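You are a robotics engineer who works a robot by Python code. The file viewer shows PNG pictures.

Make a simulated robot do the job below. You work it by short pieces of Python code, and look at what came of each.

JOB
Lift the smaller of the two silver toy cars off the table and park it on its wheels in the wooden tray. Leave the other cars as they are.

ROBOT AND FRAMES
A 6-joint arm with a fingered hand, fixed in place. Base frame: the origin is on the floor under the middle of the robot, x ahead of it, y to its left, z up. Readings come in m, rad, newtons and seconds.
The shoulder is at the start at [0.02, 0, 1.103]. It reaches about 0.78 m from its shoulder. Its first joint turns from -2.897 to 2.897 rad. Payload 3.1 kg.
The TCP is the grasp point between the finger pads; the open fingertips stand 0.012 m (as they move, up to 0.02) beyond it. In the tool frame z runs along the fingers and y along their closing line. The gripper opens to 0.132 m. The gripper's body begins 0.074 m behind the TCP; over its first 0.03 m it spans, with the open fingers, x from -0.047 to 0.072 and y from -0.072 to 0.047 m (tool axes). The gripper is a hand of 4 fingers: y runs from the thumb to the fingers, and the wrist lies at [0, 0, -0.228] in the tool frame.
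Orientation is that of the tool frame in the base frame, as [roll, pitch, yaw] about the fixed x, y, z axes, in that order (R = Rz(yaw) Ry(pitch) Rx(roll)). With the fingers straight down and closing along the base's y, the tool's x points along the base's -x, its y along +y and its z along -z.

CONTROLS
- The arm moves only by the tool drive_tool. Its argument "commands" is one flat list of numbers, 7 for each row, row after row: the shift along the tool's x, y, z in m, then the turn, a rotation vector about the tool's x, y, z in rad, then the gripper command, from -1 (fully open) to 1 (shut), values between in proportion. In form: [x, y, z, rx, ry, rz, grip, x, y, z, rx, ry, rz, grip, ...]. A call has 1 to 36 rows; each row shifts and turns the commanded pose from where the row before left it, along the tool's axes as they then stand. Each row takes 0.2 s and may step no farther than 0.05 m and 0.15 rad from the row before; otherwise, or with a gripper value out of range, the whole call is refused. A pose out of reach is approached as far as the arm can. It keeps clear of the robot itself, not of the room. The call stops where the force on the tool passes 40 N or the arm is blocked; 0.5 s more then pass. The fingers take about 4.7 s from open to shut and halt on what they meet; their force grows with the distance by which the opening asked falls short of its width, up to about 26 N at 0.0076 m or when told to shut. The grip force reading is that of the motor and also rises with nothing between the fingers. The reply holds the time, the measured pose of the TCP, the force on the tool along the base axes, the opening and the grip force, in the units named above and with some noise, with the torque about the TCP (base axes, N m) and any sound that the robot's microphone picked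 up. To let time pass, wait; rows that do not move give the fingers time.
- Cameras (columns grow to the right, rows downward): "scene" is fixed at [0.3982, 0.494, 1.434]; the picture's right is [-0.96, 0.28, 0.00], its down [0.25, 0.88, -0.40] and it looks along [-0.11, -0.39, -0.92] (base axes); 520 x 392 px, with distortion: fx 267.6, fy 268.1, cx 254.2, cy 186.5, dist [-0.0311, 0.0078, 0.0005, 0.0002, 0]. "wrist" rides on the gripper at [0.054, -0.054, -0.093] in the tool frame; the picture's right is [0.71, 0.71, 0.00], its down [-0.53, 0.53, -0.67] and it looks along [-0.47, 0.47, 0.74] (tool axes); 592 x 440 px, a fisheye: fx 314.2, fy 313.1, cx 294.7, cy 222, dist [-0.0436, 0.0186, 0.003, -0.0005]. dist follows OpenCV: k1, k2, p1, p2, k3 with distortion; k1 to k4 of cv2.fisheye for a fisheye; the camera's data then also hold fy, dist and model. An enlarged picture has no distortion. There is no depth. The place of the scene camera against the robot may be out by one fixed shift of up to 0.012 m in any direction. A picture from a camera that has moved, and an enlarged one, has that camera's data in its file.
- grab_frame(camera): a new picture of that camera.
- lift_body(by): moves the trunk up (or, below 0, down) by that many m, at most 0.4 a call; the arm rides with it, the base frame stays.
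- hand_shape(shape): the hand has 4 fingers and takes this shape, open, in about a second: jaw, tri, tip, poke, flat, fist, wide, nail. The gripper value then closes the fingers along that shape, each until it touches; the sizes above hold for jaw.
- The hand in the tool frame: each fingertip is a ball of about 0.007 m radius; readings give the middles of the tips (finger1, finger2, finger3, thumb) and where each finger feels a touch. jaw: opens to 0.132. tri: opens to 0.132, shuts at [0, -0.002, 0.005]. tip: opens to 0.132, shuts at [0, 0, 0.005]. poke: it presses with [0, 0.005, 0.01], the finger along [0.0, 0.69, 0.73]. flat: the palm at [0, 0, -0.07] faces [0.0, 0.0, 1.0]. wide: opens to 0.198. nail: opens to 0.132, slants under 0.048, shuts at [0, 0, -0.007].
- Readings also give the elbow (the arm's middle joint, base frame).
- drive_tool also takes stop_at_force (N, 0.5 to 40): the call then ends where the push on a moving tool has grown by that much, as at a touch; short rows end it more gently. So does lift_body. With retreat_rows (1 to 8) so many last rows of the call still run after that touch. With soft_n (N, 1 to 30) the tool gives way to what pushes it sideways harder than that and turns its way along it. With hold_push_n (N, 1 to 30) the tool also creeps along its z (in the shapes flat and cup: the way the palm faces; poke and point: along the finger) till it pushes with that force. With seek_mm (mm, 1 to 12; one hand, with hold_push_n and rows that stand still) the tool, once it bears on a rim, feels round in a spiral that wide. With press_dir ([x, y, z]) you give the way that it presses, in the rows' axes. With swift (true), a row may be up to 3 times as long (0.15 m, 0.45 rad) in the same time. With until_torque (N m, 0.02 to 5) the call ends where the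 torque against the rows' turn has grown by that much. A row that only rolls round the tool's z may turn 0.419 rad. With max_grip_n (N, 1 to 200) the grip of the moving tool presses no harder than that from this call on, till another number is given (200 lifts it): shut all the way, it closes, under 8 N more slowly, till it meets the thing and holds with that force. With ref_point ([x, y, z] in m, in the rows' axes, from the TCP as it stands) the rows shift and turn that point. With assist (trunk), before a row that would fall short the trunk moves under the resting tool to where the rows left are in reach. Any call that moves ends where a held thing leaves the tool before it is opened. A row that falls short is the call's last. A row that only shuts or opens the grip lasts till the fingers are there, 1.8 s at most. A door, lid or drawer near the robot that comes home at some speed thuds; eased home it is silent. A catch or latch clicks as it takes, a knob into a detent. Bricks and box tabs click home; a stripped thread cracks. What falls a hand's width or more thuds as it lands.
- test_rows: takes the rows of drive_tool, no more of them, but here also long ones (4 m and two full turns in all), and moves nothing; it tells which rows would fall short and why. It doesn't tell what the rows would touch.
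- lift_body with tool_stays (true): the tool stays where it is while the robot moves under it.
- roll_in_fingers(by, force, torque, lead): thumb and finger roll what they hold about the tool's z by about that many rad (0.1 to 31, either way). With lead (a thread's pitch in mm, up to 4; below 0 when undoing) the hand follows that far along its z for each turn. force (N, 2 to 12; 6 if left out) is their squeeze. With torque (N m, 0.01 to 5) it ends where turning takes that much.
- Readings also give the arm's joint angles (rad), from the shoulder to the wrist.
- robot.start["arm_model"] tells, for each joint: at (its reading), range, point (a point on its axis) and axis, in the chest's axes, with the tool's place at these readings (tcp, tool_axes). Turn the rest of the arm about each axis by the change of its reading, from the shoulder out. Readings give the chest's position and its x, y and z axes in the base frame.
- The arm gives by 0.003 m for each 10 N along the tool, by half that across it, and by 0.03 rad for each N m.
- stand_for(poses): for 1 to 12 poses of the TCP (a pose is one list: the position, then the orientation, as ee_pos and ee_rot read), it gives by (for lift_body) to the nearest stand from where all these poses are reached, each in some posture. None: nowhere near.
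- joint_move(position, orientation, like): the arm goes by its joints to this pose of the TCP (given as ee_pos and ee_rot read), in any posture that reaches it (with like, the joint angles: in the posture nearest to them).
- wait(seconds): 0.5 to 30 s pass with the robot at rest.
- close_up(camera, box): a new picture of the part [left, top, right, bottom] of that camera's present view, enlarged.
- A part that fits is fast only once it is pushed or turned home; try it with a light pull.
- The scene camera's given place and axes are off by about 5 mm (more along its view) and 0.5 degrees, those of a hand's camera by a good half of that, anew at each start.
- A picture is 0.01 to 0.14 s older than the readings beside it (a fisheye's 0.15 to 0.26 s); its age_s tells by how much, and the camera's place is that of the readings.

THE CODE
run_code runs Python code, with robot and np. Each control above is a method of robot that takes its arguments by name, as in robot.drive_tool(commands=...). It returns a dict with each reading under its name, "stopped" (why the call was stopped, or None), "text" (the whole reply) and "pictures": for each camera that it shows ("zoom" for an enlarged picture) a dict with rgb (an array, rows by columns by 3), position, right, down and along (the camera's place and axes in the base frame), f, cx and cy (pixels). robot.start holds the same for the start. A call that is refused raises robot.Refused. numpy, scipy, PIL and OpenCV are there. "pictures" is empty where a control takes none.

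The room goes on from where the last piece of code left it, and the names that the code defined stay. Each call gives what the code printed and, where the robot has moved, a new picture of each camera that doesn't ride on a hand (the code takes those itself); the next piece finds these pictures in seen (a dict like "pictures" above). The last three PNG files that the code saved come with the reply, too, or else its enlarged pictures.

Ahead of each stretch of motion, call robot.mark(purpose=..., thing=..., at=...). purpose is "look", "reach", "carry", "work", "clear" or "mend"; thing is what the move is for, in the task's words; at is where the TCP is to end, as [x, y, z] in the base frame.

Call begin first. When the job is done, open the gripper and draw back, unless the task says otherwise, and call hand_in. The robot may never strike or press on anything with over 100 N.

Request:
begin()

```text
The code runs in /workdir/runs/start0.
t: 0.0
ee_pos: [0.2893, 0.1169, 0.9728]
ee_rot: [-3.139, 0.0, -3.141]
ft_force: [0.2, 0.1, -0.2]
wrist_torque: [-0.01, 0.03, 0.02]
width: 0.1321
grasp_force: 0.0
shape: jaw
fingertips: [[0.0721, -0.0007, 0.0045], [-0.0003, 0.0719, 0.0047], [-0.072, 0.0002, 0.0044], [0.0, -0.0729, 0.0054]]
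joint angles: [-0.407, 0.166, 0.0, 2.189, 0.0, 0.785, -1.164]
elbow: [0.0912, 0.0299, 1.3675]
trunk travel left (down, up): [-0.228, 0.158]
chest position: [0.0016, 0.0012, 1.1026]
chest axes: [[1.0, -0.0002, -0.0007], [0.0002, 1.0, -0.001], [0.0007, 0.001, 1.0]]
at 0 s; pictures: scene
```

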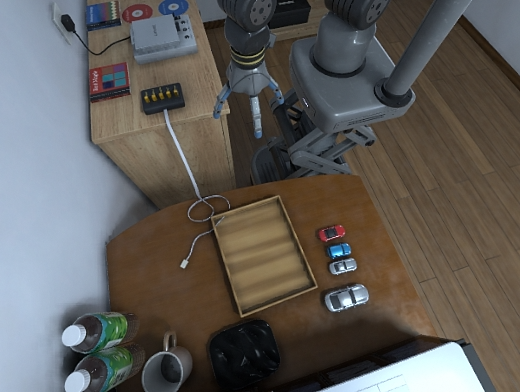

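```python
from PIL import Image
import pprint
s=robot.start
print({k:v for k,v in s.items() if k not in('pictures',)})
for k,v in s['pictures'].items():
    print(k,{a:b for a,b in v.items() if a!='rgb'})
z=robot.close_up(camera='scene',box=[300,215,390,320])
zc=z['pictures']['zoom']
print({a:b for a,b in zc.items() if a!='rgb'}, zc['rgb'].shape)
Image.fromarray(zc['rgb']).save('z1.png')
z=robot.close_up(camera='scene',box=[190,180,390,330])
zt=z['pictures']['zoom']
Image.fromarray(zt['rgb']).save('z2.png')
print({a:b for a,b in zt.items() if a!='rgb'}, zt['rgb'].shape)
w0=robot.grab_frame(camera='wrist')['pictures']['wrist']
print({a:b for a,b in w0.items() if a!='rgb'})
Image.fromarray(w0['rgb']).save('w0.png')
```

```text
{'stopped': None, 'text': 't: 0.0\nee_pos: [0.2893, 0.1169, 0.9728]\nee_rot: [-3.139, 0.0, -3.141]\nft_force: [0.2, 0.1, -0.2]\nwrist_torque: [-0.01, 0.03, 0.02]\nwidth: 0.1321\ngrasp_force: 0.0\nshape: jaw\nfingertips: [[0.0721, -0.0007, 0.0045], [-0.0003, 0.0719, 0.0047], [-0.072, 0.0002, 0.0044], [0.0, -0.0729, 0.0054]]\njoint angles: [-0.407, 0.166, 0.0, 2.189, 0.0, 0.785, -1.164]\nelbow: [0.0912, 0.0299, 1.3675]\ntrunk travel left (down, up): [-0.228, 0.158]\nchest position: [0.0016, 0.0012, 1.1026]\nchest axes: [[1.0, -0.0002, -0.0007], [0.0002, 1.0, -0.001], [0.0007, 0.001, 1.0]]', 't': 0.0, 'ee_pos': [0.2893, 0.1169, 0.9728], 'ee_rot': [-3.139, 0.0, -3.141], 'ft_force': [0.2, 0.1, -0.2], 'wrist_torque': [-0.01, 0.03, 0.02], 'width': 0.1321, 'grasp_force': 0.0, 'shape': 'jaw', 'fingertips': [[0.0721, -0.0007, 0.0045], [-0.0003, 0.0719, 0.0047], [-0.072, 0.0002, 0.0044], [0.0, -0.0729, 0.0054]], 'joint angles': [-0.407, 0.166, 0.0, 2.189, 0.0, 0.785, -1.164], 'elbow': [0.0912, 0.0299, 1.3675], 'trunk travel left (down, up)': [-0.228, 0.158], 'chest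 position': [0.0016, 0.0012, 1.1026], 'chest axes': [[1.0, -0.0002, -0.0007], [0.0002, 1.0, -0.001], [0.0007, 0.001, 1.0]], 'arm_model': {'at': [-0.40596, 0.16668, 0.0, 2.18917, -0.00017, 0.78575, -1.16466], 'range': [[-2.86234, 2.86234], [-1.46608, 2.05949], [0.0, 0.0], [0.03491, 2.56563], [-2.86234, 2.86234], [-2.00713, 2.00713], [-3.00197, 3.00197]], 'point': [[0.0193, -0.001, -0.1504], [0.0192, -0.0011, 0.0007], [0.0317, 0.0042, 0.082], [0.0913, 0.0297, 0.2661], [0.1694, 0.0632, 0.2288], [0.2889, 0.1147, 0.099], [0.289, 0.1148, 0.029]], 'axis': [[0.0007, 0.001, -1.0], [-0.3949, 0.9187, 0.0007], [0.0, 0.0, 0.0], [-0.3949, 0.9187, 0.0007], [0.6504, 0.28, -0.7061], [-0.3949, 0.9187, 0.0006], [0.0007, 0.0009, -1.0]], 'slides': [False, False, False, False, False, False, False], 'tcp': [0.2891, 0.1149, -0.1289], 'tool_axes': [[-1.0, 0.0002, -0.0007], [0.0002, 1.0, 0.0009], [0.0007, 0.0009, -1.0]]}}
scene {'position': array([0.3982, 0.494 , 1.434 ]), 'right': array([-0.9611,  0.2764,  0.    ]), 'down': array([ 0.2531,  0.8802, -0.4015]), 'along': array([-0.111 , -0.3859, -0.9158]), 'f': 267.6, 'cx': 254.2, 'cy': 186.5, 'fy': 268.1, 'dist': array([-0.0311,  0.0078,  0.0005,  0.0002,  0.    ]), 'model': 'radial', 'age_s': 0.027}
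wrist {'position': array([0.2363, 0.0632, 1.0662]), 'right': array([-7.064e-01,  7.078e-01,  3.000e-04]), 'down': array([0.5267, 0.5254, 0.6682]), 'along': array([ 0.4728,  0.4722, -0.744 ]), 'f': 314.2, 'cx': 294.7, 'cy': 222.0, 'fy': 313.1, 'dist': array([-0.0436,  0.0186,  0.003 , -0.0005]), 'model': 'fisheye', 'age_s': 0.245}
{'position': array([0.3982, 0.494 , 1.434 ]), 'right': array([-0.9611,  0.2764,  0.    ]), 'down': array([ 0.2531,  0.8802, -0.4015]), 'along': array([-0.111 , -0.3859, -0.9158]), 'f': 983.7, 'cx': -77.3, 'cy': -104.7, 'age_s': 0.027} (392, 520, 3)
{'position': array([0.3982, 0.494 , 1.434 ]), 'right': array([-0.9611,  0.2764,  0.    ]), 'down': array([ 0.2531,  0.8802, -0.4015]), 'along': array([-0.111 , -0.3859, -0.9158]), 'f': 686.8, 'cx': 166.3, 'cy': 17.8, 'age_s': 0.027} (392, 520, 3)
{'position': array([0.2363, 0.0632, 1.0662]), 'right': array([-7.064e-01,  7.078e-01,  3.000e-04]), 'down': array([0.5267, 0.5254, 0.6682]), 'along': array([ 0.4728,  0.4722, -0.744 ]), 'f': 314.2, 'cx': 294.7, 'cy': 222.0, 'fy': 313.1, 'dist': array([-0.0436,  0.0186,  0.003 , -0.0005]), 'model': 'fisheye', 'age_s': 0.245}
at 0 s; pictures: z1.png, z2.png, w0.png
```

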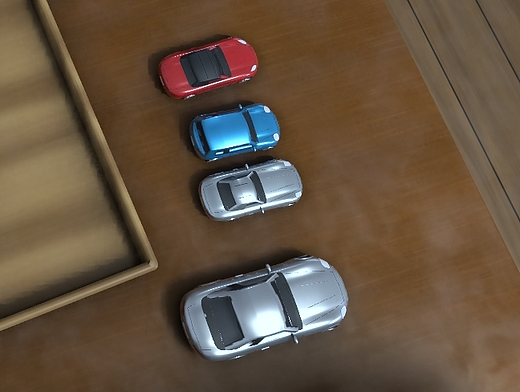

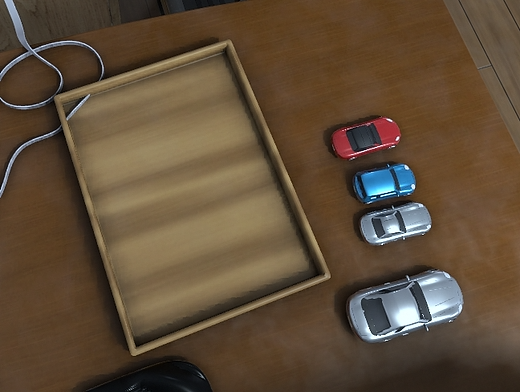

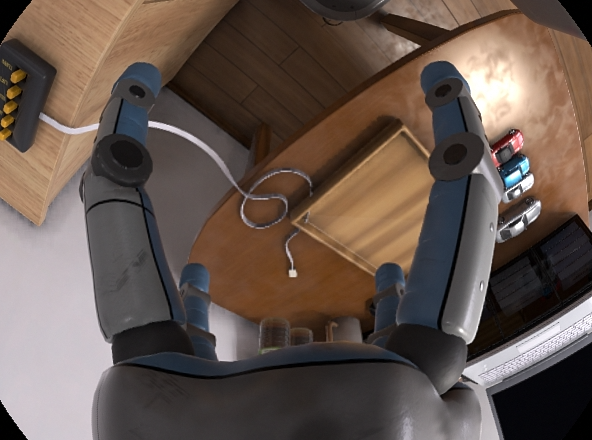

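```python
import cv2
def zoom(cam,box,name=None):
    p=robot.close_up(camera=cam,box=box)['pictures']['zoom']
    if name: Image.fromarray(p['rgb']).resize((p['rgb'].shape[1]*2,p['rgb'].shape[0]*2),Image.LANCZOS).save(name)
    print(name,{a:b for a,b in p.items() if a!='rgb'},p['rgb'].shape)
    return p
def ray(p,u,v):
    m=p.get('model')
    fy=p.get('fy',p['f'])
    K=np.array([[p['f'],0,p['cx']],[0,fy,p['cy']],[0,0,1]])
    pt=np.array([[[u,v]]],float)
    if m=='fisheye': x,y=cv2.fisheye.undistortPoints(pt,K,np.array(p['dist'],float))[0,0]
    elif m: x,y=cv2.undistortPoints(pt,K,np.array(p['dist'],float))[0,0]
    else: x,y=(u-p['cx'])/p['f'],(v-p['cy'])/fy
    d=x*np.array(p['right'])+y*np.array(p['down'])+np.array(p['along'])
    return np.array(p['position']),d/np.linalg.norm(d)
def onz(p,u,v,z):
    o,d=ray(p,u,v); return o+d*(z-o[2])/d[2]
def tri(*obs):
    A=np.zeros((3,3));b=np.zeros(3);R=[]
    for p,u,v in obs:
        o,d=ray(p,u,v);M=np.eye(3)-np.outer(d,d);A+=M;b+=M@o;R.append((o,M))
    X=np.linalg.solve(A,b)
    return X,[float(np.linalg.norm(M@(X-o))) for o,M in R]
def proj(p,X):
    X=np.atleast_2d(X)-np.array(p['position'])
    c=np.stack([X@np.array(p[k]) for k in('right','down','along')],1)
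    fy=p.get('fy',p['f'])
    K=np.array([[p['f'],0,p['cx']],[0,fy,p['cy']],[0,0,1]])
    m=p.get('model')
    if m=='fisheye': return cv2.fisheye.projectPoints(c[None],np.zeros(3),np.zeros(3),K,np.array(p['dist'],float))[0][0]
    return cv2.projectPoints(c,np.zeros(3),np.zeros(3),K,np.array(p['dist'],float) if m else np.zeros(5))[0][:,0]
sa=zoom('scene',[308,220,382,280],'a.png')
wa=zoom('wrist',[460,115,570,250],'b.png')
wb=zoom('wrist',[270,100,450,290],'c.png')
```

```text
a.png {'position': array([0.3982, 0.494 , 1.434 ]), 'right': array([-0.9611,  0.2764,  0.    ]), 'down': array([ 0.2531,  0.8802, -0.4015]), 'along': array([-0.111 , -0.3859, -0.9158]), 'f': 1727.5, 'cx': -330.3, 'cy': -216.4, 'age_s': 0.027} (392, 520, 3)
b.png {'position': array([0.2363, 0.0632, 1.0662]), 'right': array([-7.064e-01,  7.078e-01,  3.000e-04]), 'down': array([0.5267, 0.5254, 0.6682]), 'along': array([ 0.4728,  0.4722, -0.744 ]), 'f': 793.5, 'cx': -468.5, 'cy': 451.8, 'age_s': 0.245} (592, 592, 3)
c.png {'position': array([0.2363, 0.0632, 1.0662]), 'right': array([-7.064e-01,  7.078e-01,  3.000e-04]), 'down': array([0.5267, 0.5254, 0.6682]), 'along': array([ 0.4728,  0.4722, -0.744 ]), 'f': 840.8, 'cx': 85.8, 'cy': 386.3, 'age_s': 0.245} (592, 592, 3)
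at 0 s; pictures: a.png, b.png, c.png
```

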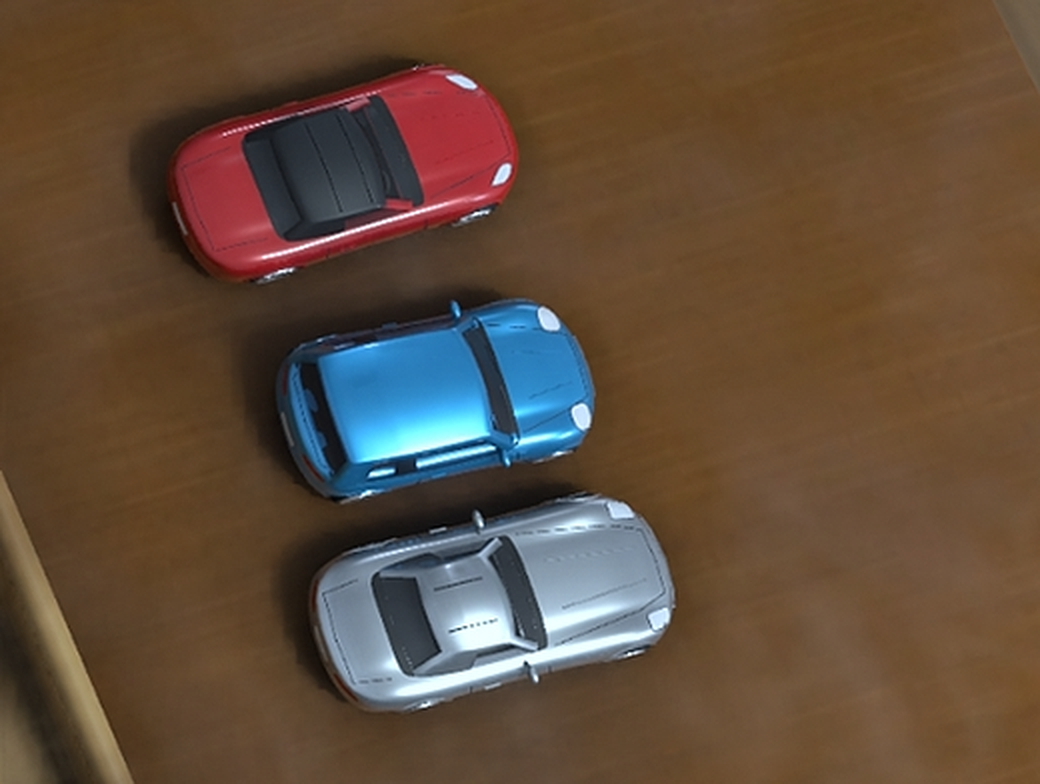

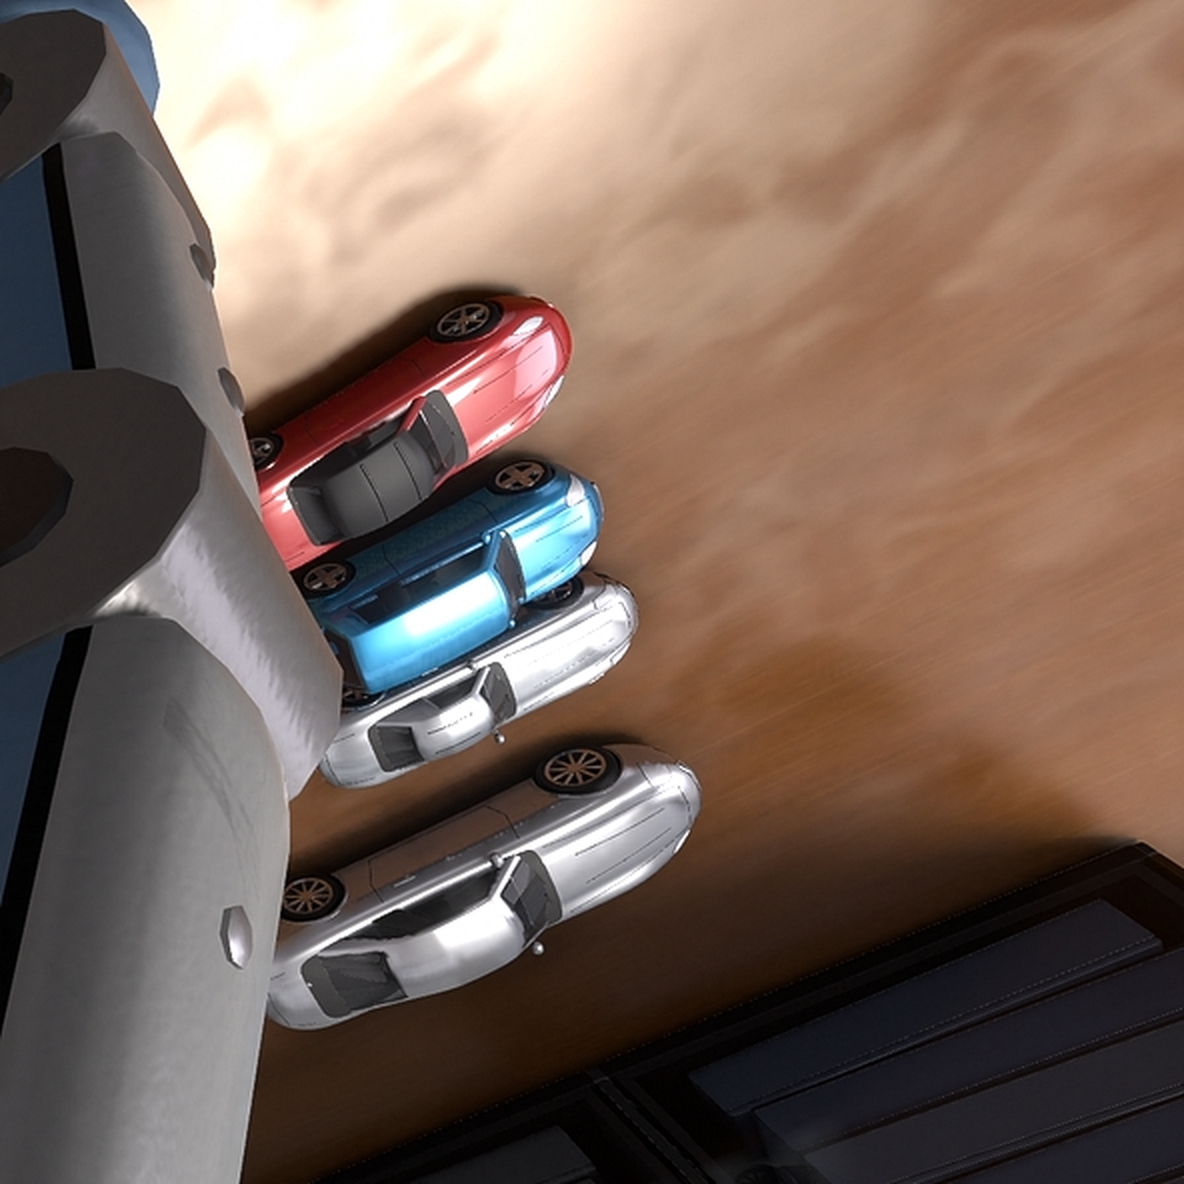

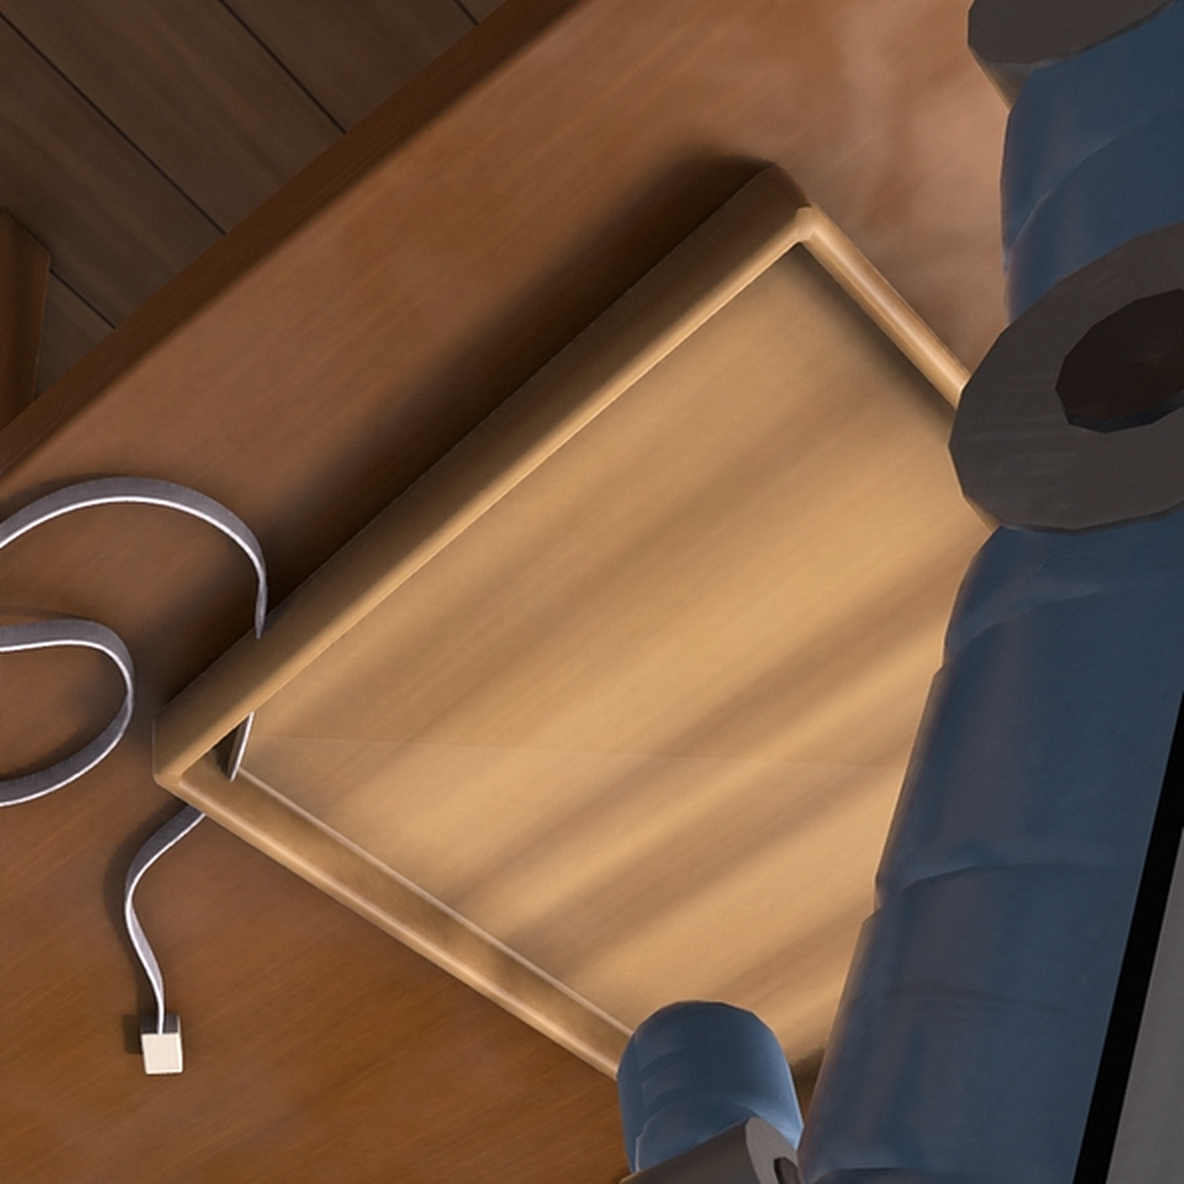

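```python
np.set_printoptions(precision=4,suppress=True)
def h(p,u,v): return (p,(u+.5)/2-.5,(v+.5)/2-.5)
print('mirror +y',tri(h(sa,534,677),h(wa,500,738)))
print('mirror -y',tri(h(sa,478,517),h(wa,472,664)))
print('blue hl -y',tri(h(sa,548,318),h(wa,575,492)))
print('blue hl +y',tri(h(sa,581,416),h(wa,588,553)))
print('red hl -y',tri(h(sa,461,81),h(wa,530,326)))
print('red hl +y',tri(h(sa,502,175),h(wa,555,390)))
print('silver rear window corner +y',tri(h(sa,408,675),h(wa,386,772)))
print('silver rear window corner -y',tri(h(sa,373,574),h(wa,369,730)))
print('tray corner a',tri((zt,228,44),h(wb,806,222)))
print('tray corner b',tri((zt,57,98),h(wb,168,778)))
sc=s['pictures']['scene']
print('plug',tri((sc,184,264.5),h(wb,162,1053)))
```

```text
mirror +y (array([0.1516, 0.4891, 0.7369]), [0.004856672105107553, 0.004856672105107499])
mirror -y (array([0.1502, 0.4582, 0.7376]), [0.004708602118175088, 0.00470860211817508])
blue hl -y (array([0.1199, 0.4256, 0.7353]), [0.004791492177474798, 0.004791492177474772])
blue hl +y (array([0.1217, 0.4454, 0.7354]), [0.0047173000313031396, 0.004717300031303119])
red hl -y (array([0.1168, 0.3752, 0.7349]), [0.004934551776988826, 0.00493455177698883])
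red hl +y (array([0.1164, 0.3958, 0.7342]), [0.004867071360734691, 0.004867071360734793])
silver rear window corner +y (array([0.1749, 0.4821, 0.7357]), [0.004531973647378371, 0.004531973647378317])
silver rear window corner -y (array([0.1742, 0.4627, 0.737 ]), [0.004717488605064384, 0.004717488605064371])
tray corner a (array([0.2532, 0.252 , 0.7426]), [0.00571813920103081, 0.005718139201030814])
tray corner b (array([0.445 , 0.2637, 0.7483]), [0.0048163327902438265, 0.004816332790243898])
plug (array([0.5423, 0.3587, 0.7282]), [0.0041681235749459564, 0.004168123574945908])
at 0 s; pictures: none, as the robot has not moved
```

```python
sb=zoom('scene',[280,240,520,392],'a.png')
wc=zoom('wrist',[440,170,592,420],'b.png')
sd=zoom('scene',[305,245,395,320],'c.png')
```

```text
a.png {'position': array([0.3982, 0.494 , 1.434 ]), 'right': array([-0.9611,  0.2764,  0.    ]), 'down': array([ 0.2531,  0.8802, -0.4015]), 'along': array([-0.111 , -0.3859, -0.9158]), 'f': 561.6, 'cx': -54.3, 'cy': -54.2, 'age_s': 0.027} (392, 520, 3)
b.png {'position': array([0.2363, 0.0632, 1.0662]), 'right': array([-0.7064,  0.7078,  0.0003]), 'down': array([0.5267, 0.5254, 0.6682]), 'along': array([ 0.4728,  0.4722, -0.744 ]), 'f': 246.3, 'cx': 63.6, 'cy': 63.6, 'age_s': 0.245} (592, 592, 3)
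c.png {'position': array([0.3982, 0.494 , 1.434 ]), 'right': array([-0.9611,  0.2764,  0.    ]), 'down': array([ 0.2531,  0.8802, -0.4015]), 'along': array([-0.111 , -0.3859, -0.9158]), 'f': 1368.2, 'cx': -235.1, 'cy': -299.2, 'age_s': 0.027} (392, 520, 3)
at 0 s; pictures: a.png, b.png, c.png
```

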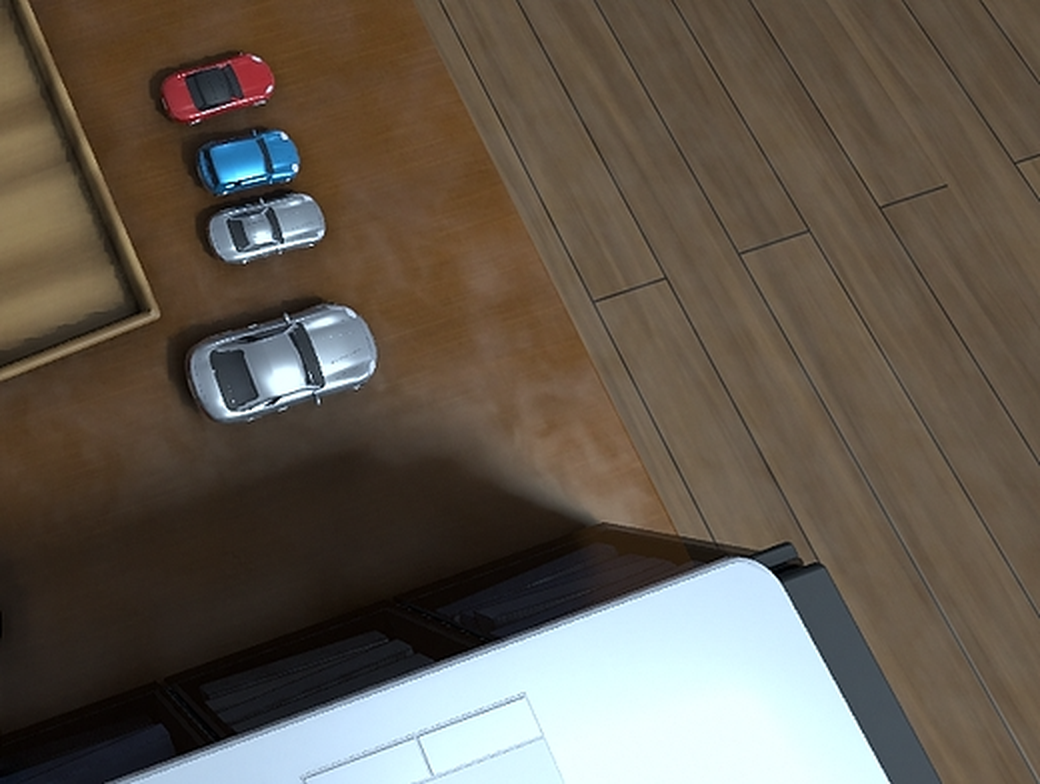

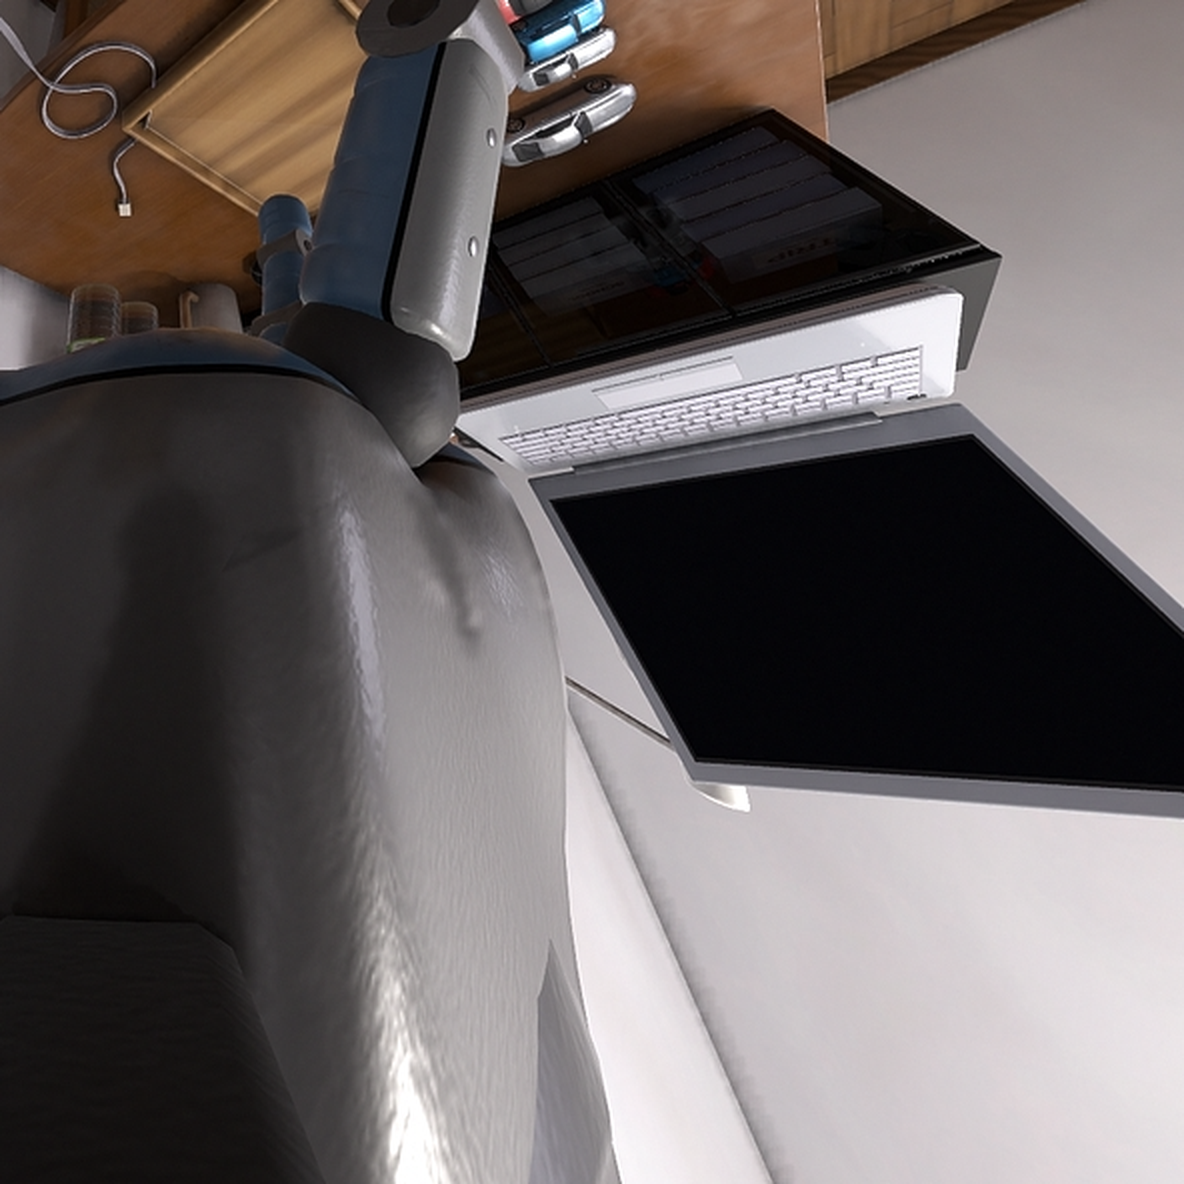

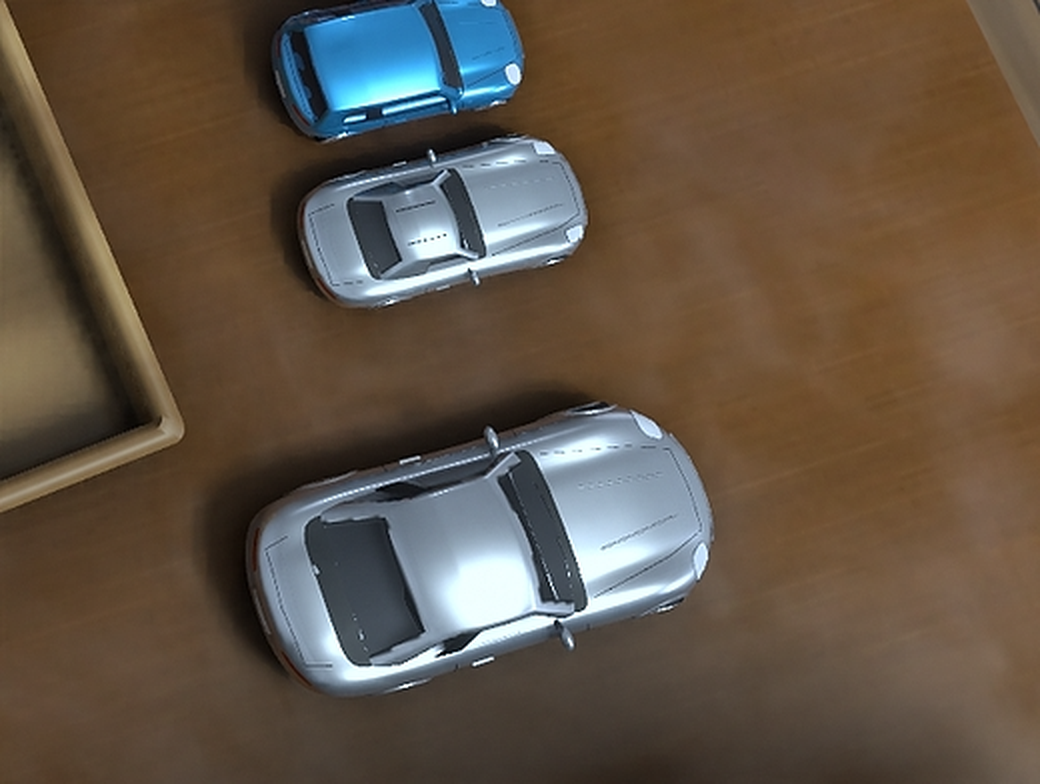

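```python
print('shelf bottom corner',tri(h(sb,603,523),h(wc,773,108)))
print('shelf bottom corner',tri(h(sb,603,523),h(wa,1140,840)))
print('shelf top corner',tri(h(sb,820,564),h(wc,1001,256)))
print('touchpad',tri(h(sb,524,694),h(wc,733,358)))
print('big mirror -y',tri(h(sd,491,437),h(wa,497,858)))
print('big mirror +y',tri(h(sd,568,640),h(wa,539,948)))
def topview(p,z,x0,x1,y0,y1,res,name,grid=0.01,marks=[]):
    xs=np.arange(x0,x1,res);ys=np.arange(y1,y0,-res)
    X,Y=np.meshgrid(xs,ys)
    uv=proj(p,np.stack([X.ravel(),Y.ravel(),np.full(X.size,z)],1)).reshape(X.shape+(2,)).astype(np.float32)
    im=cv2.remap(np.ascontiguousarray(p['rgb']),uv[...,0],uv[...,1],cv2.INTER_CUBIC)
    ov=im.copy()
    for x in np.arange(np.ceil(x0/grid)*grid,x1,grid):
        c=int(round((x-x0)/res));cv2.line(ov,(c,0),(c,im.shape[0]),(0,255,0),1)
    for y in np.arange(np.ceil(y0/grid)*grid,y1,grid):
        r=int(round((y1-y)/res));cv2.line(ov,(0,r),(im.shape[1],r),(0,255,0),1)
    im=cv2.addWeighted(im,.75,ov,.25,0)
    for x in np.arange(np.ceil(x0/grid)*grid,x1,grid):
        c=int(round((x-x0)/res));cv2.putText(im,'%d'%round(x*1000),(c+1,12),0,.38,(255,255,0),1)
    for y in np.arange(np.ceil(y0/grid)*grid,y1,grid):
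        r=int(round((y1-y)/res));cv2.putText(im,'%d'%round(y*1000),(0,r-2),0,.38,(255,255,0),1)
    for (x,y,r) in marks:
        cv2.circle(im,(int(round((x-x0)/res)),int(round((y1-y)/res))),int(r/res),(255,0,255),1)
    Image.fromarray(im).save(name)
se=zoom('scene',[295,215,395,325])
topview(se,0.731,0.07,0.27,0.35,0.60,0.00025,'a.png')
topview(zt,0.743,0.05,0.50,0.22,0.62,0.0005,'b.png',grid=0.02)
```

```text
shelf bottom corner (array([0.0329, 0.6705, 0.7245]), [0.005740554863784245, 0.0057405548637843385])
shelf bottom corner (array([0.0329, 0.6706, 0.7241]), [0.005558911397620081, 0.005558911397620099])
shelf top corner (array([0.0306, 0.6715, 0.8783]), [0.004423429941141873, 0.0044234299411418905])
touchpad (array([0.1836, 0.6717, 0.8992]), [0.00470673206461077, 0.004706732064610765])
big mirror -y (array([0.1652, 0.5228, 0.7445]), [0.004940291116903149, 0.004940291116903067])
big mirror +y (array([0.1662, 0.568 , 0.7446]), [0.004954253474055882, 0.004954253474055865])
None {'position': array([0.3982, 0.494 , 1.434 ]), 'right': array([-0.9611,  0.2764,  0.    ]), 'down': array([ 0.2531,  0.8802, -0.4015]), 'along': array([-0.111 , -0.3859, -0.9158]), 'f': 937.7, 'cx': -61.9, 'cy': -99.8, 'age_s': 0.027} (392, 520, 3)
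at 0 s; pictures: a.png, b.png
```

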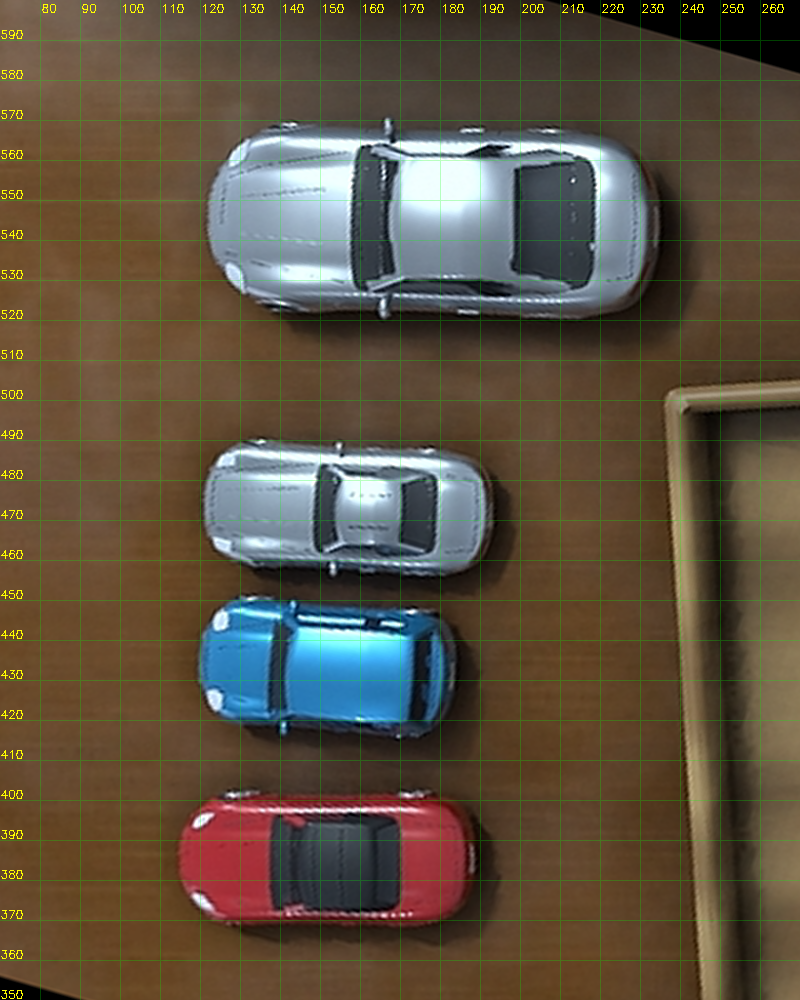

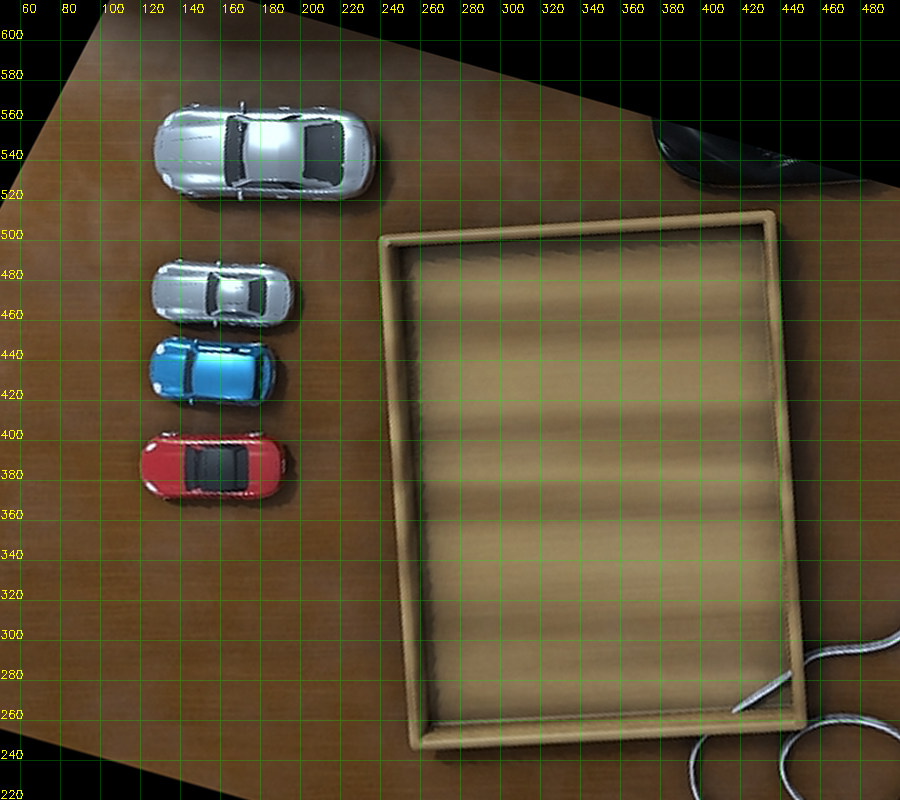

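```python
robot.mark(purpose='reach',thing='smaller silver toy car',at=[0.15,0.473,0.74])
r=robot.hand_shape(shape='tip')
print(r['text'])
w1=robot.grab_frame(camera='wrist')['pictures']['wrist']
Image.fromarray(w1['rgb']).save('w1.png')
sh=zoom('scene',[180,30,320,150],'a.png')
```

```text
t: 0.9
ee_pos: [0.2898, 0.117, 0.9727]
ee_rot: [-3.139, -0.002, -3.141]
ft_force: [-0.3, -1.0, -0.8]
wrist_torque: [0.01, 0.0, 0.01]
width: 0.1322
grasp_force: 0.0
shape: tip
fingertips: [[0.095, 0.0, -0.0085], [-0.0003, 0.0719, 0.0047], [-0.0952, 0.0002, -0.0074], [0.0, -0.0729, 0.0054]]
joint angles: [-0.407, 0.169, 0.0, 2.187, -0.002, 0.787, -1.164]
elbow: [0.0935, 0.0321, 1.3672]
trunk travel left (down, up): [-0.228, 0.158]
chest position: [0.0016, 0.0012, 1.1026]
chest axes: [[1.0, 0.0, -0.0007], [0.0, 1.0, -0.001], [0.0007, 0.001, 1.0]]
a.png {'position': array([0.3982, 0.494 , 1.434 ]), 'right': array([-0.9611,  0.2764,  0.    ]), 'down': array([ 0.2531,  0.8802, -0.4015]), 'along': array([-0.111 , -0.3859, -0.9158]), 'f': 860.0, 'cx': 273.8, 'cy': 508.7, 'age_s': 0.028} (392, 520, 3)
at 1 s; pictures: scene, w1.png, a.png
```

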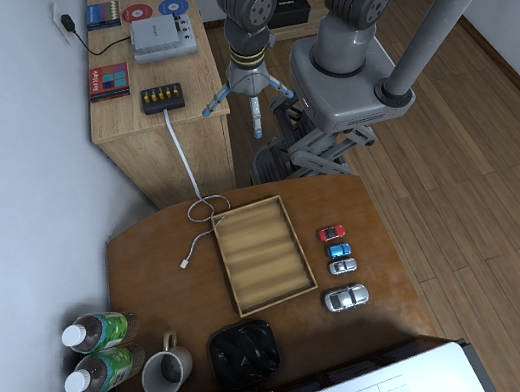

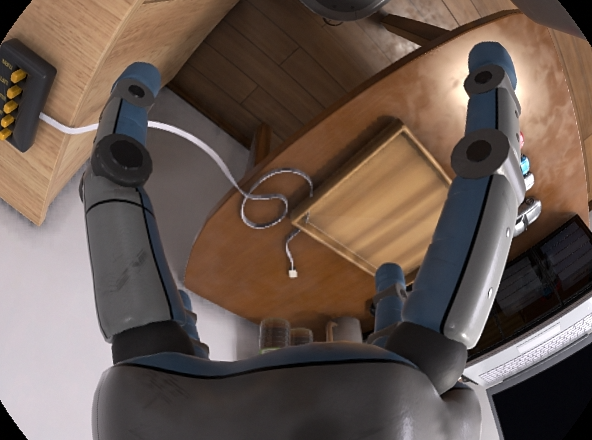

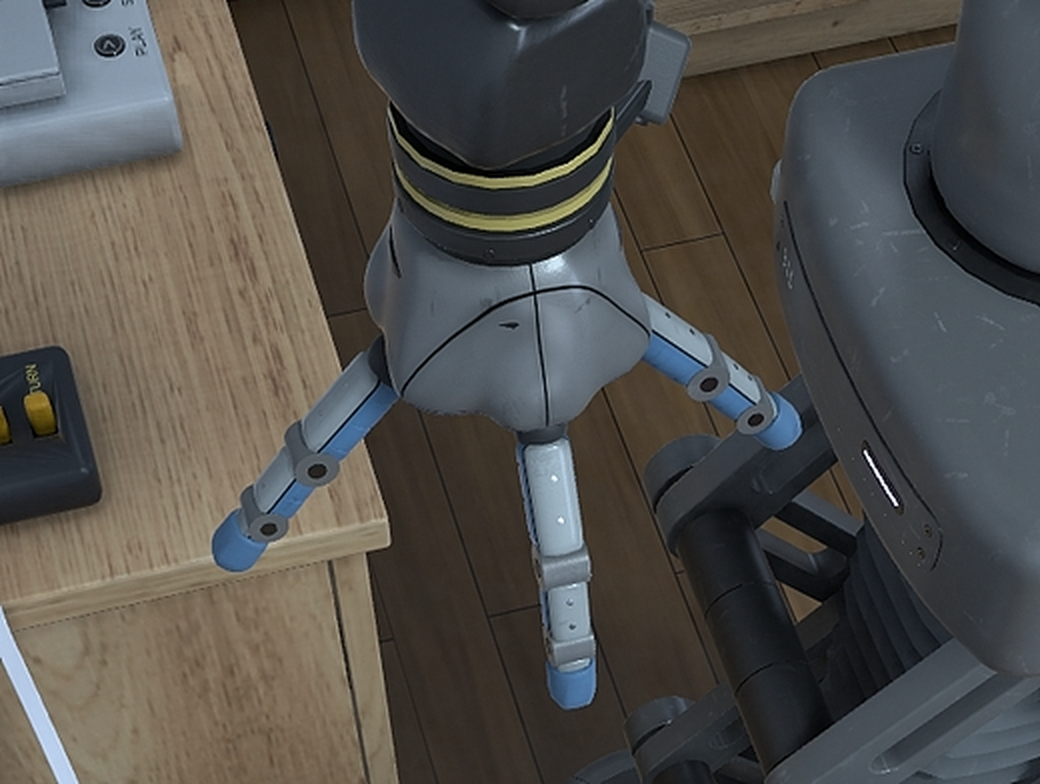

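```python
from scipy.spatial.transform import Rotation as Rot, Slerp
def Rof(r): return Rot.from_euler('xyz',r['ee_rot'])
R0=Rot.from_matrix(np.diag([-1.,1,-1]))
def Ryaw(deg): return Rot.from_euler('z',deg,degrees=True)*R0
def g_of(w): return float(np.clip(1-w/0.066,-1,1))
def rows_from(p,R,poses):
    out=[];p=np.array(p,float)
    for q,Q,g in poses:
        d=R.inv().apply(np.array(q)-p);rv=(R.inv()*Q).as_rotvec()
        assert np.linalg.norm(d)<=0.05 and np.linalg.norm(rv)<=0.15,(d,rv)
        out+=list(map(float,d))+list(map(float,rv))+[float(g)]
        p=np.array(q,float);R=Q
    return out
def ease(n,a=0.25):
    t=(np.arange(n)+.5)/n
    v=np.minimum(1,np.minimum(t,1-t)/a)
    return np.cumsum(v)/v.sum()
def line(p0,Ra,g0,p1,Rb,g1,n):
    sl=Slerp([0,1],Rot.concatenate([Ra,Rb]));p0=np.array(p0);p1=np.array(p1)
    return [(p0+(p1-p0)*u,sl(min(u,1.0)),g0+(g1-g0)*min(u,1.0)) for u in ease(n)]
P1=np.array([0.149,0.473,0.805]);R1=Ryaw(92)
rows=rows_from(r['ee_pos'],Rof(r),line(r['ee_pos'],Rof(r),-1,P1,R1,g_of(0.094),15))
t=robot.test_rows(commands=rows);print(t['text'])
print(robot.stand_for(poses=[[0.149,0.473,0.74]+list(R1.as_euler('xyz')),[0.335,0.38,0.745]+list(R1.as_euler('xyz'))])['text'])
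```

```text
every row is in reach
fingertips at the last pose, as now bent (base frame): [[0.153, 0.377, 0.814], [0.078, 0.47, 0.801], [0.146, 0.567, 0.815], [0.223, 0.475, 0.802]]
by: -0.1
at 1 s; pictures: scene
```

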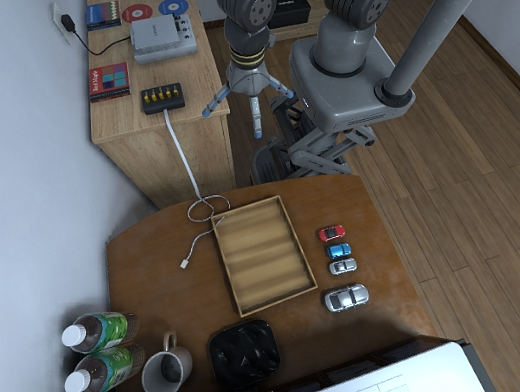

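```python
def long_rows(p,R,poses):
    out=[];p=np.array(p,float)
    for q,Q,g in poses:
        d=R.inv().apply(np.array(q)-p);rv=(R.inv()*Q).as_rotvec()
        out+=list(map(float,d))+list(map(float,rv))+[float(g)]
        p=np.array(q,float);R=Q
    return out
way=[(P1,R1,0),([0.149,0.473,0.73],R1,0),([0.149,0.473,0.79],R1,0),([0.335,0.38,0.79],R1,0),([0.335,0.38,0.735],R1,0),([0.335,0.38,0.87],R1,0)]
print(robot.test_rows(commands=long_rows(r['ee_pos'],Rof(r),way))['text'])
way=[(P1,R1,0),([0.149,0.473,0.70],R1,0),([0.149,0.473,0.67],R1,0),([0.149,0.473,0.64],R1,0)]
print(robot.test_rows(commands=long_rows(r['ee_pos'],Rof(r),way))['text'])
```

```text
every row is in reach
fingertips at the last pose, as now bent (base frame): [[0.339, 0.284, 0.879], [0.263, 0.377, 0.866], [0.332, 0.474, 0.88], [0.408, 0.382, 0.867]]
every row is in reach
fingertips at the last pose, as now bent (base frame): [[0.153, 0.378, 0.649], [0.078, 0.47, 0.636], [0.147, 0.568, 0.65], [0.223, 0.475, 0.636]]
at 1 s; pictures: scene
```

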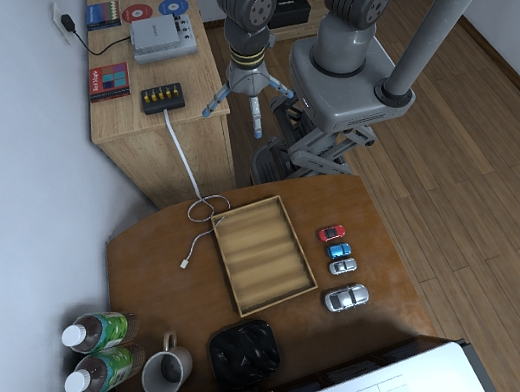

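```python
P1=np.array([0.149,0.473,0.795])
rows=rows_from(r['ee_pos'],Rof(r),line(r['ee_pos'],Rof(r),-1,P1,R1,g_of(0.094),15))
robot.mark(purpose='reach',thing='smaller silver toy car',at=list(map(float,P1)))
r=robot.drive_tool(commands=rows);print(r['text'])
r1=r
w2=robot.grab_frame(camera='wrist')['pictures']['wrist']
Image.fromarray(w2['rgb']).resize((1184,880),Image.LANCZOS).save('w2.png')
print({a:b for a,b in w2.items() if a!='rgb'})
s2=zoom('scene',[300,205,420,325],'a.png')
```

```text
t: 5.0
ee_pos: [0.1497, 0.4716, 0.7972]
ee_rot: [-3.136, 0.003, -1.539]
ft_force: [-0.3, -0.1, -0.3]
wrist_torque: [0.0, 0.01, 0.01]
width: 0.0939
grasp_force: 0.0
shape: tip
fingertips: [[0.0897, -0.0009, -0.0038], [-0.0002, 0.0532, 0.0053], [-0.0923, -0.0003, -0.0074], [0.0004, -0.0541, 0.0056]]
joint angles: [-1.304, 1.152, 0.0, 1.162, -0.002, 0.822, -1.868]
elbow: [0.0894, 0.2574, 1.1849]
joints allow a turn about the tool's z of: [4.887, -1.047]
trunk travel left (down, up): [-0.228, 0.158]
chest position: [0.0008, 0.0021, 1.1026]
chest axes: [[1.0, 0.0, -0.0005], [0.0, 1.0, -0.0021], [0.0005, 0.0021, 1.0]]
{'position': array([0.2047, 0.4188, 0.8898]), 'right': array([-0.6856, -0.7279, -0.0046]), 'down': array([-0.5437,  0.5079,  0.6681]), 'along': array([-0.4839,  0.4606, -0.7441]), 'f': 314.2, 'cx': 294.7, 'cy': 222.0, 'fy': 313.1, 'dist': array([-0.0436,  0.0186,  0.003 , -0.0005]), 'model': 'fisheye', 'age_s': 0.219}
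a.png {'position': array([0.3982, 0.494 , 1.434 ]), 'right': array([-0.9611,  0.2764,  0.    ]), 'down': array([ 0.2531,  0.8802, -0.4015]), 'along': array([-0.111 , -0.3859, -0.9158]), 'f': 858.8, 'cx': -84.2, 'cy': -59.3, 'age_s': 0.034} (392, 520, 3)
at 5 s; pictures: scene, w2.png, a.png
```

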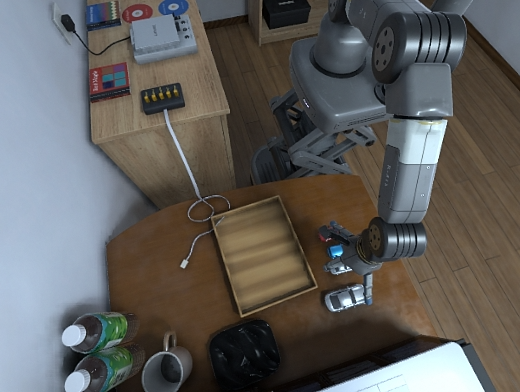

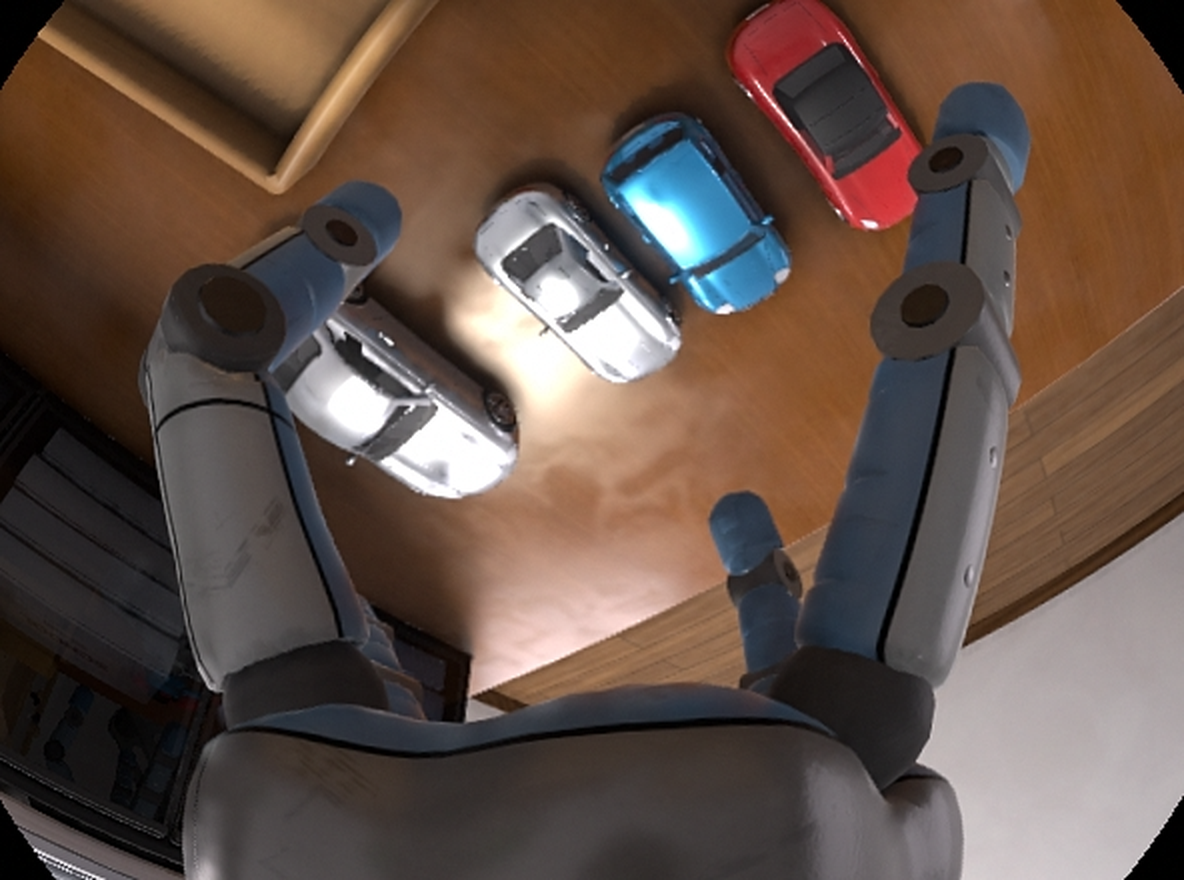

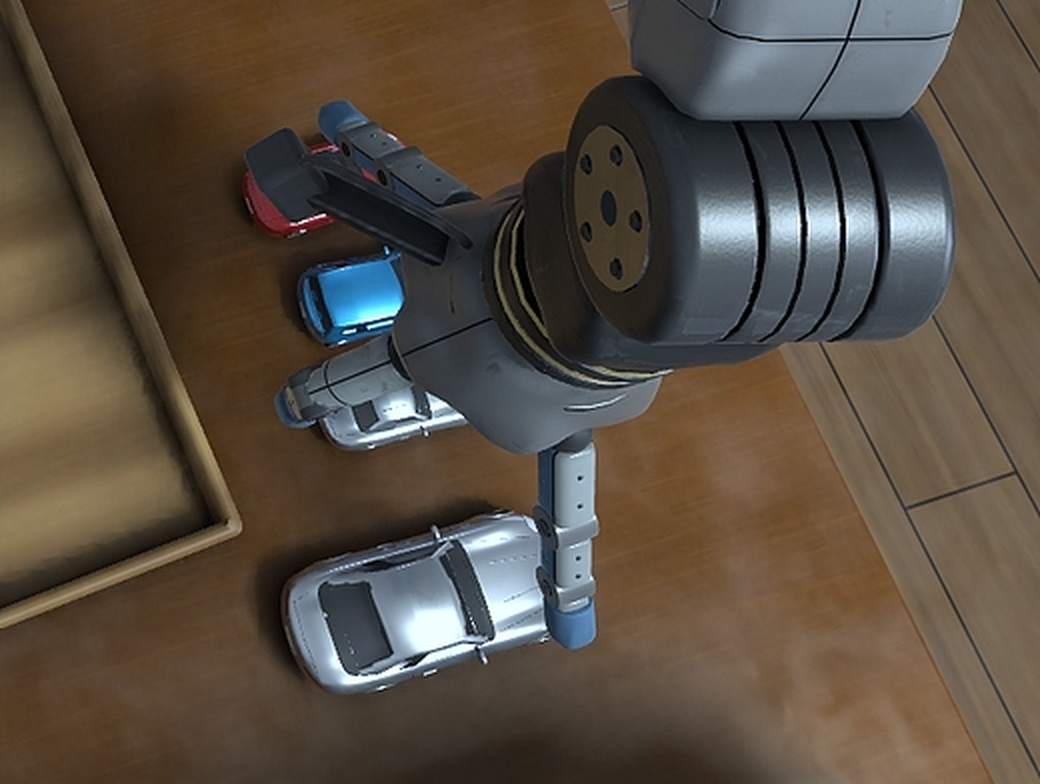

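```python
wd=zoom('wrist',[225,45,405,205],'a.png')
we=zoom('wrist',[340,0,480,130],'b.png')
wf=zoom('wrist',[110,70,280,260],'c.png')
```

```text
a.png {'position': array([0.2047, 0.4188, 0.8898]), 'right': array([-0.6856, -0.7279, -0.0046]), 'down': array([-0.5437,  0.5079,  0.6681]), 'along': array([-0.4839,  0.4606, -0.7441]), 'f': 868.9, 'cx': 224.2, 'cy': 615.5, 'age_s': 0.219} (592, 592, 3)
b.png {'position': array([0.2047, 0.4188, 0.8898]), 'right': array([-0.6856, -0.7279, -0.0046]), 'down': array([-0.5437,  0.5079,  0.6681]), 'along': array([-0.4839,  0.4606, -0.7441]), 'f': 785.4, 'cx': -109.3, 'cy': 832.2, 'age_s': 0.219} (592, 592, 3)
c.png {'position': array([0.2047, 0.4188, 0.8898]), 'right': array([-0.6856, -0.7279, -0.0046]), 'down': array([-0.5437,  0.5079,  0.6681]), 'along': array([-0.4839,  0.4606, -0.7441]), 'f': 771.8, 'cx': 606.5, 'cy': 483.2, 'age_s': 0.219} (592, 592, 3)
at 5 s; pictures: a.png, b.png, c.png
```

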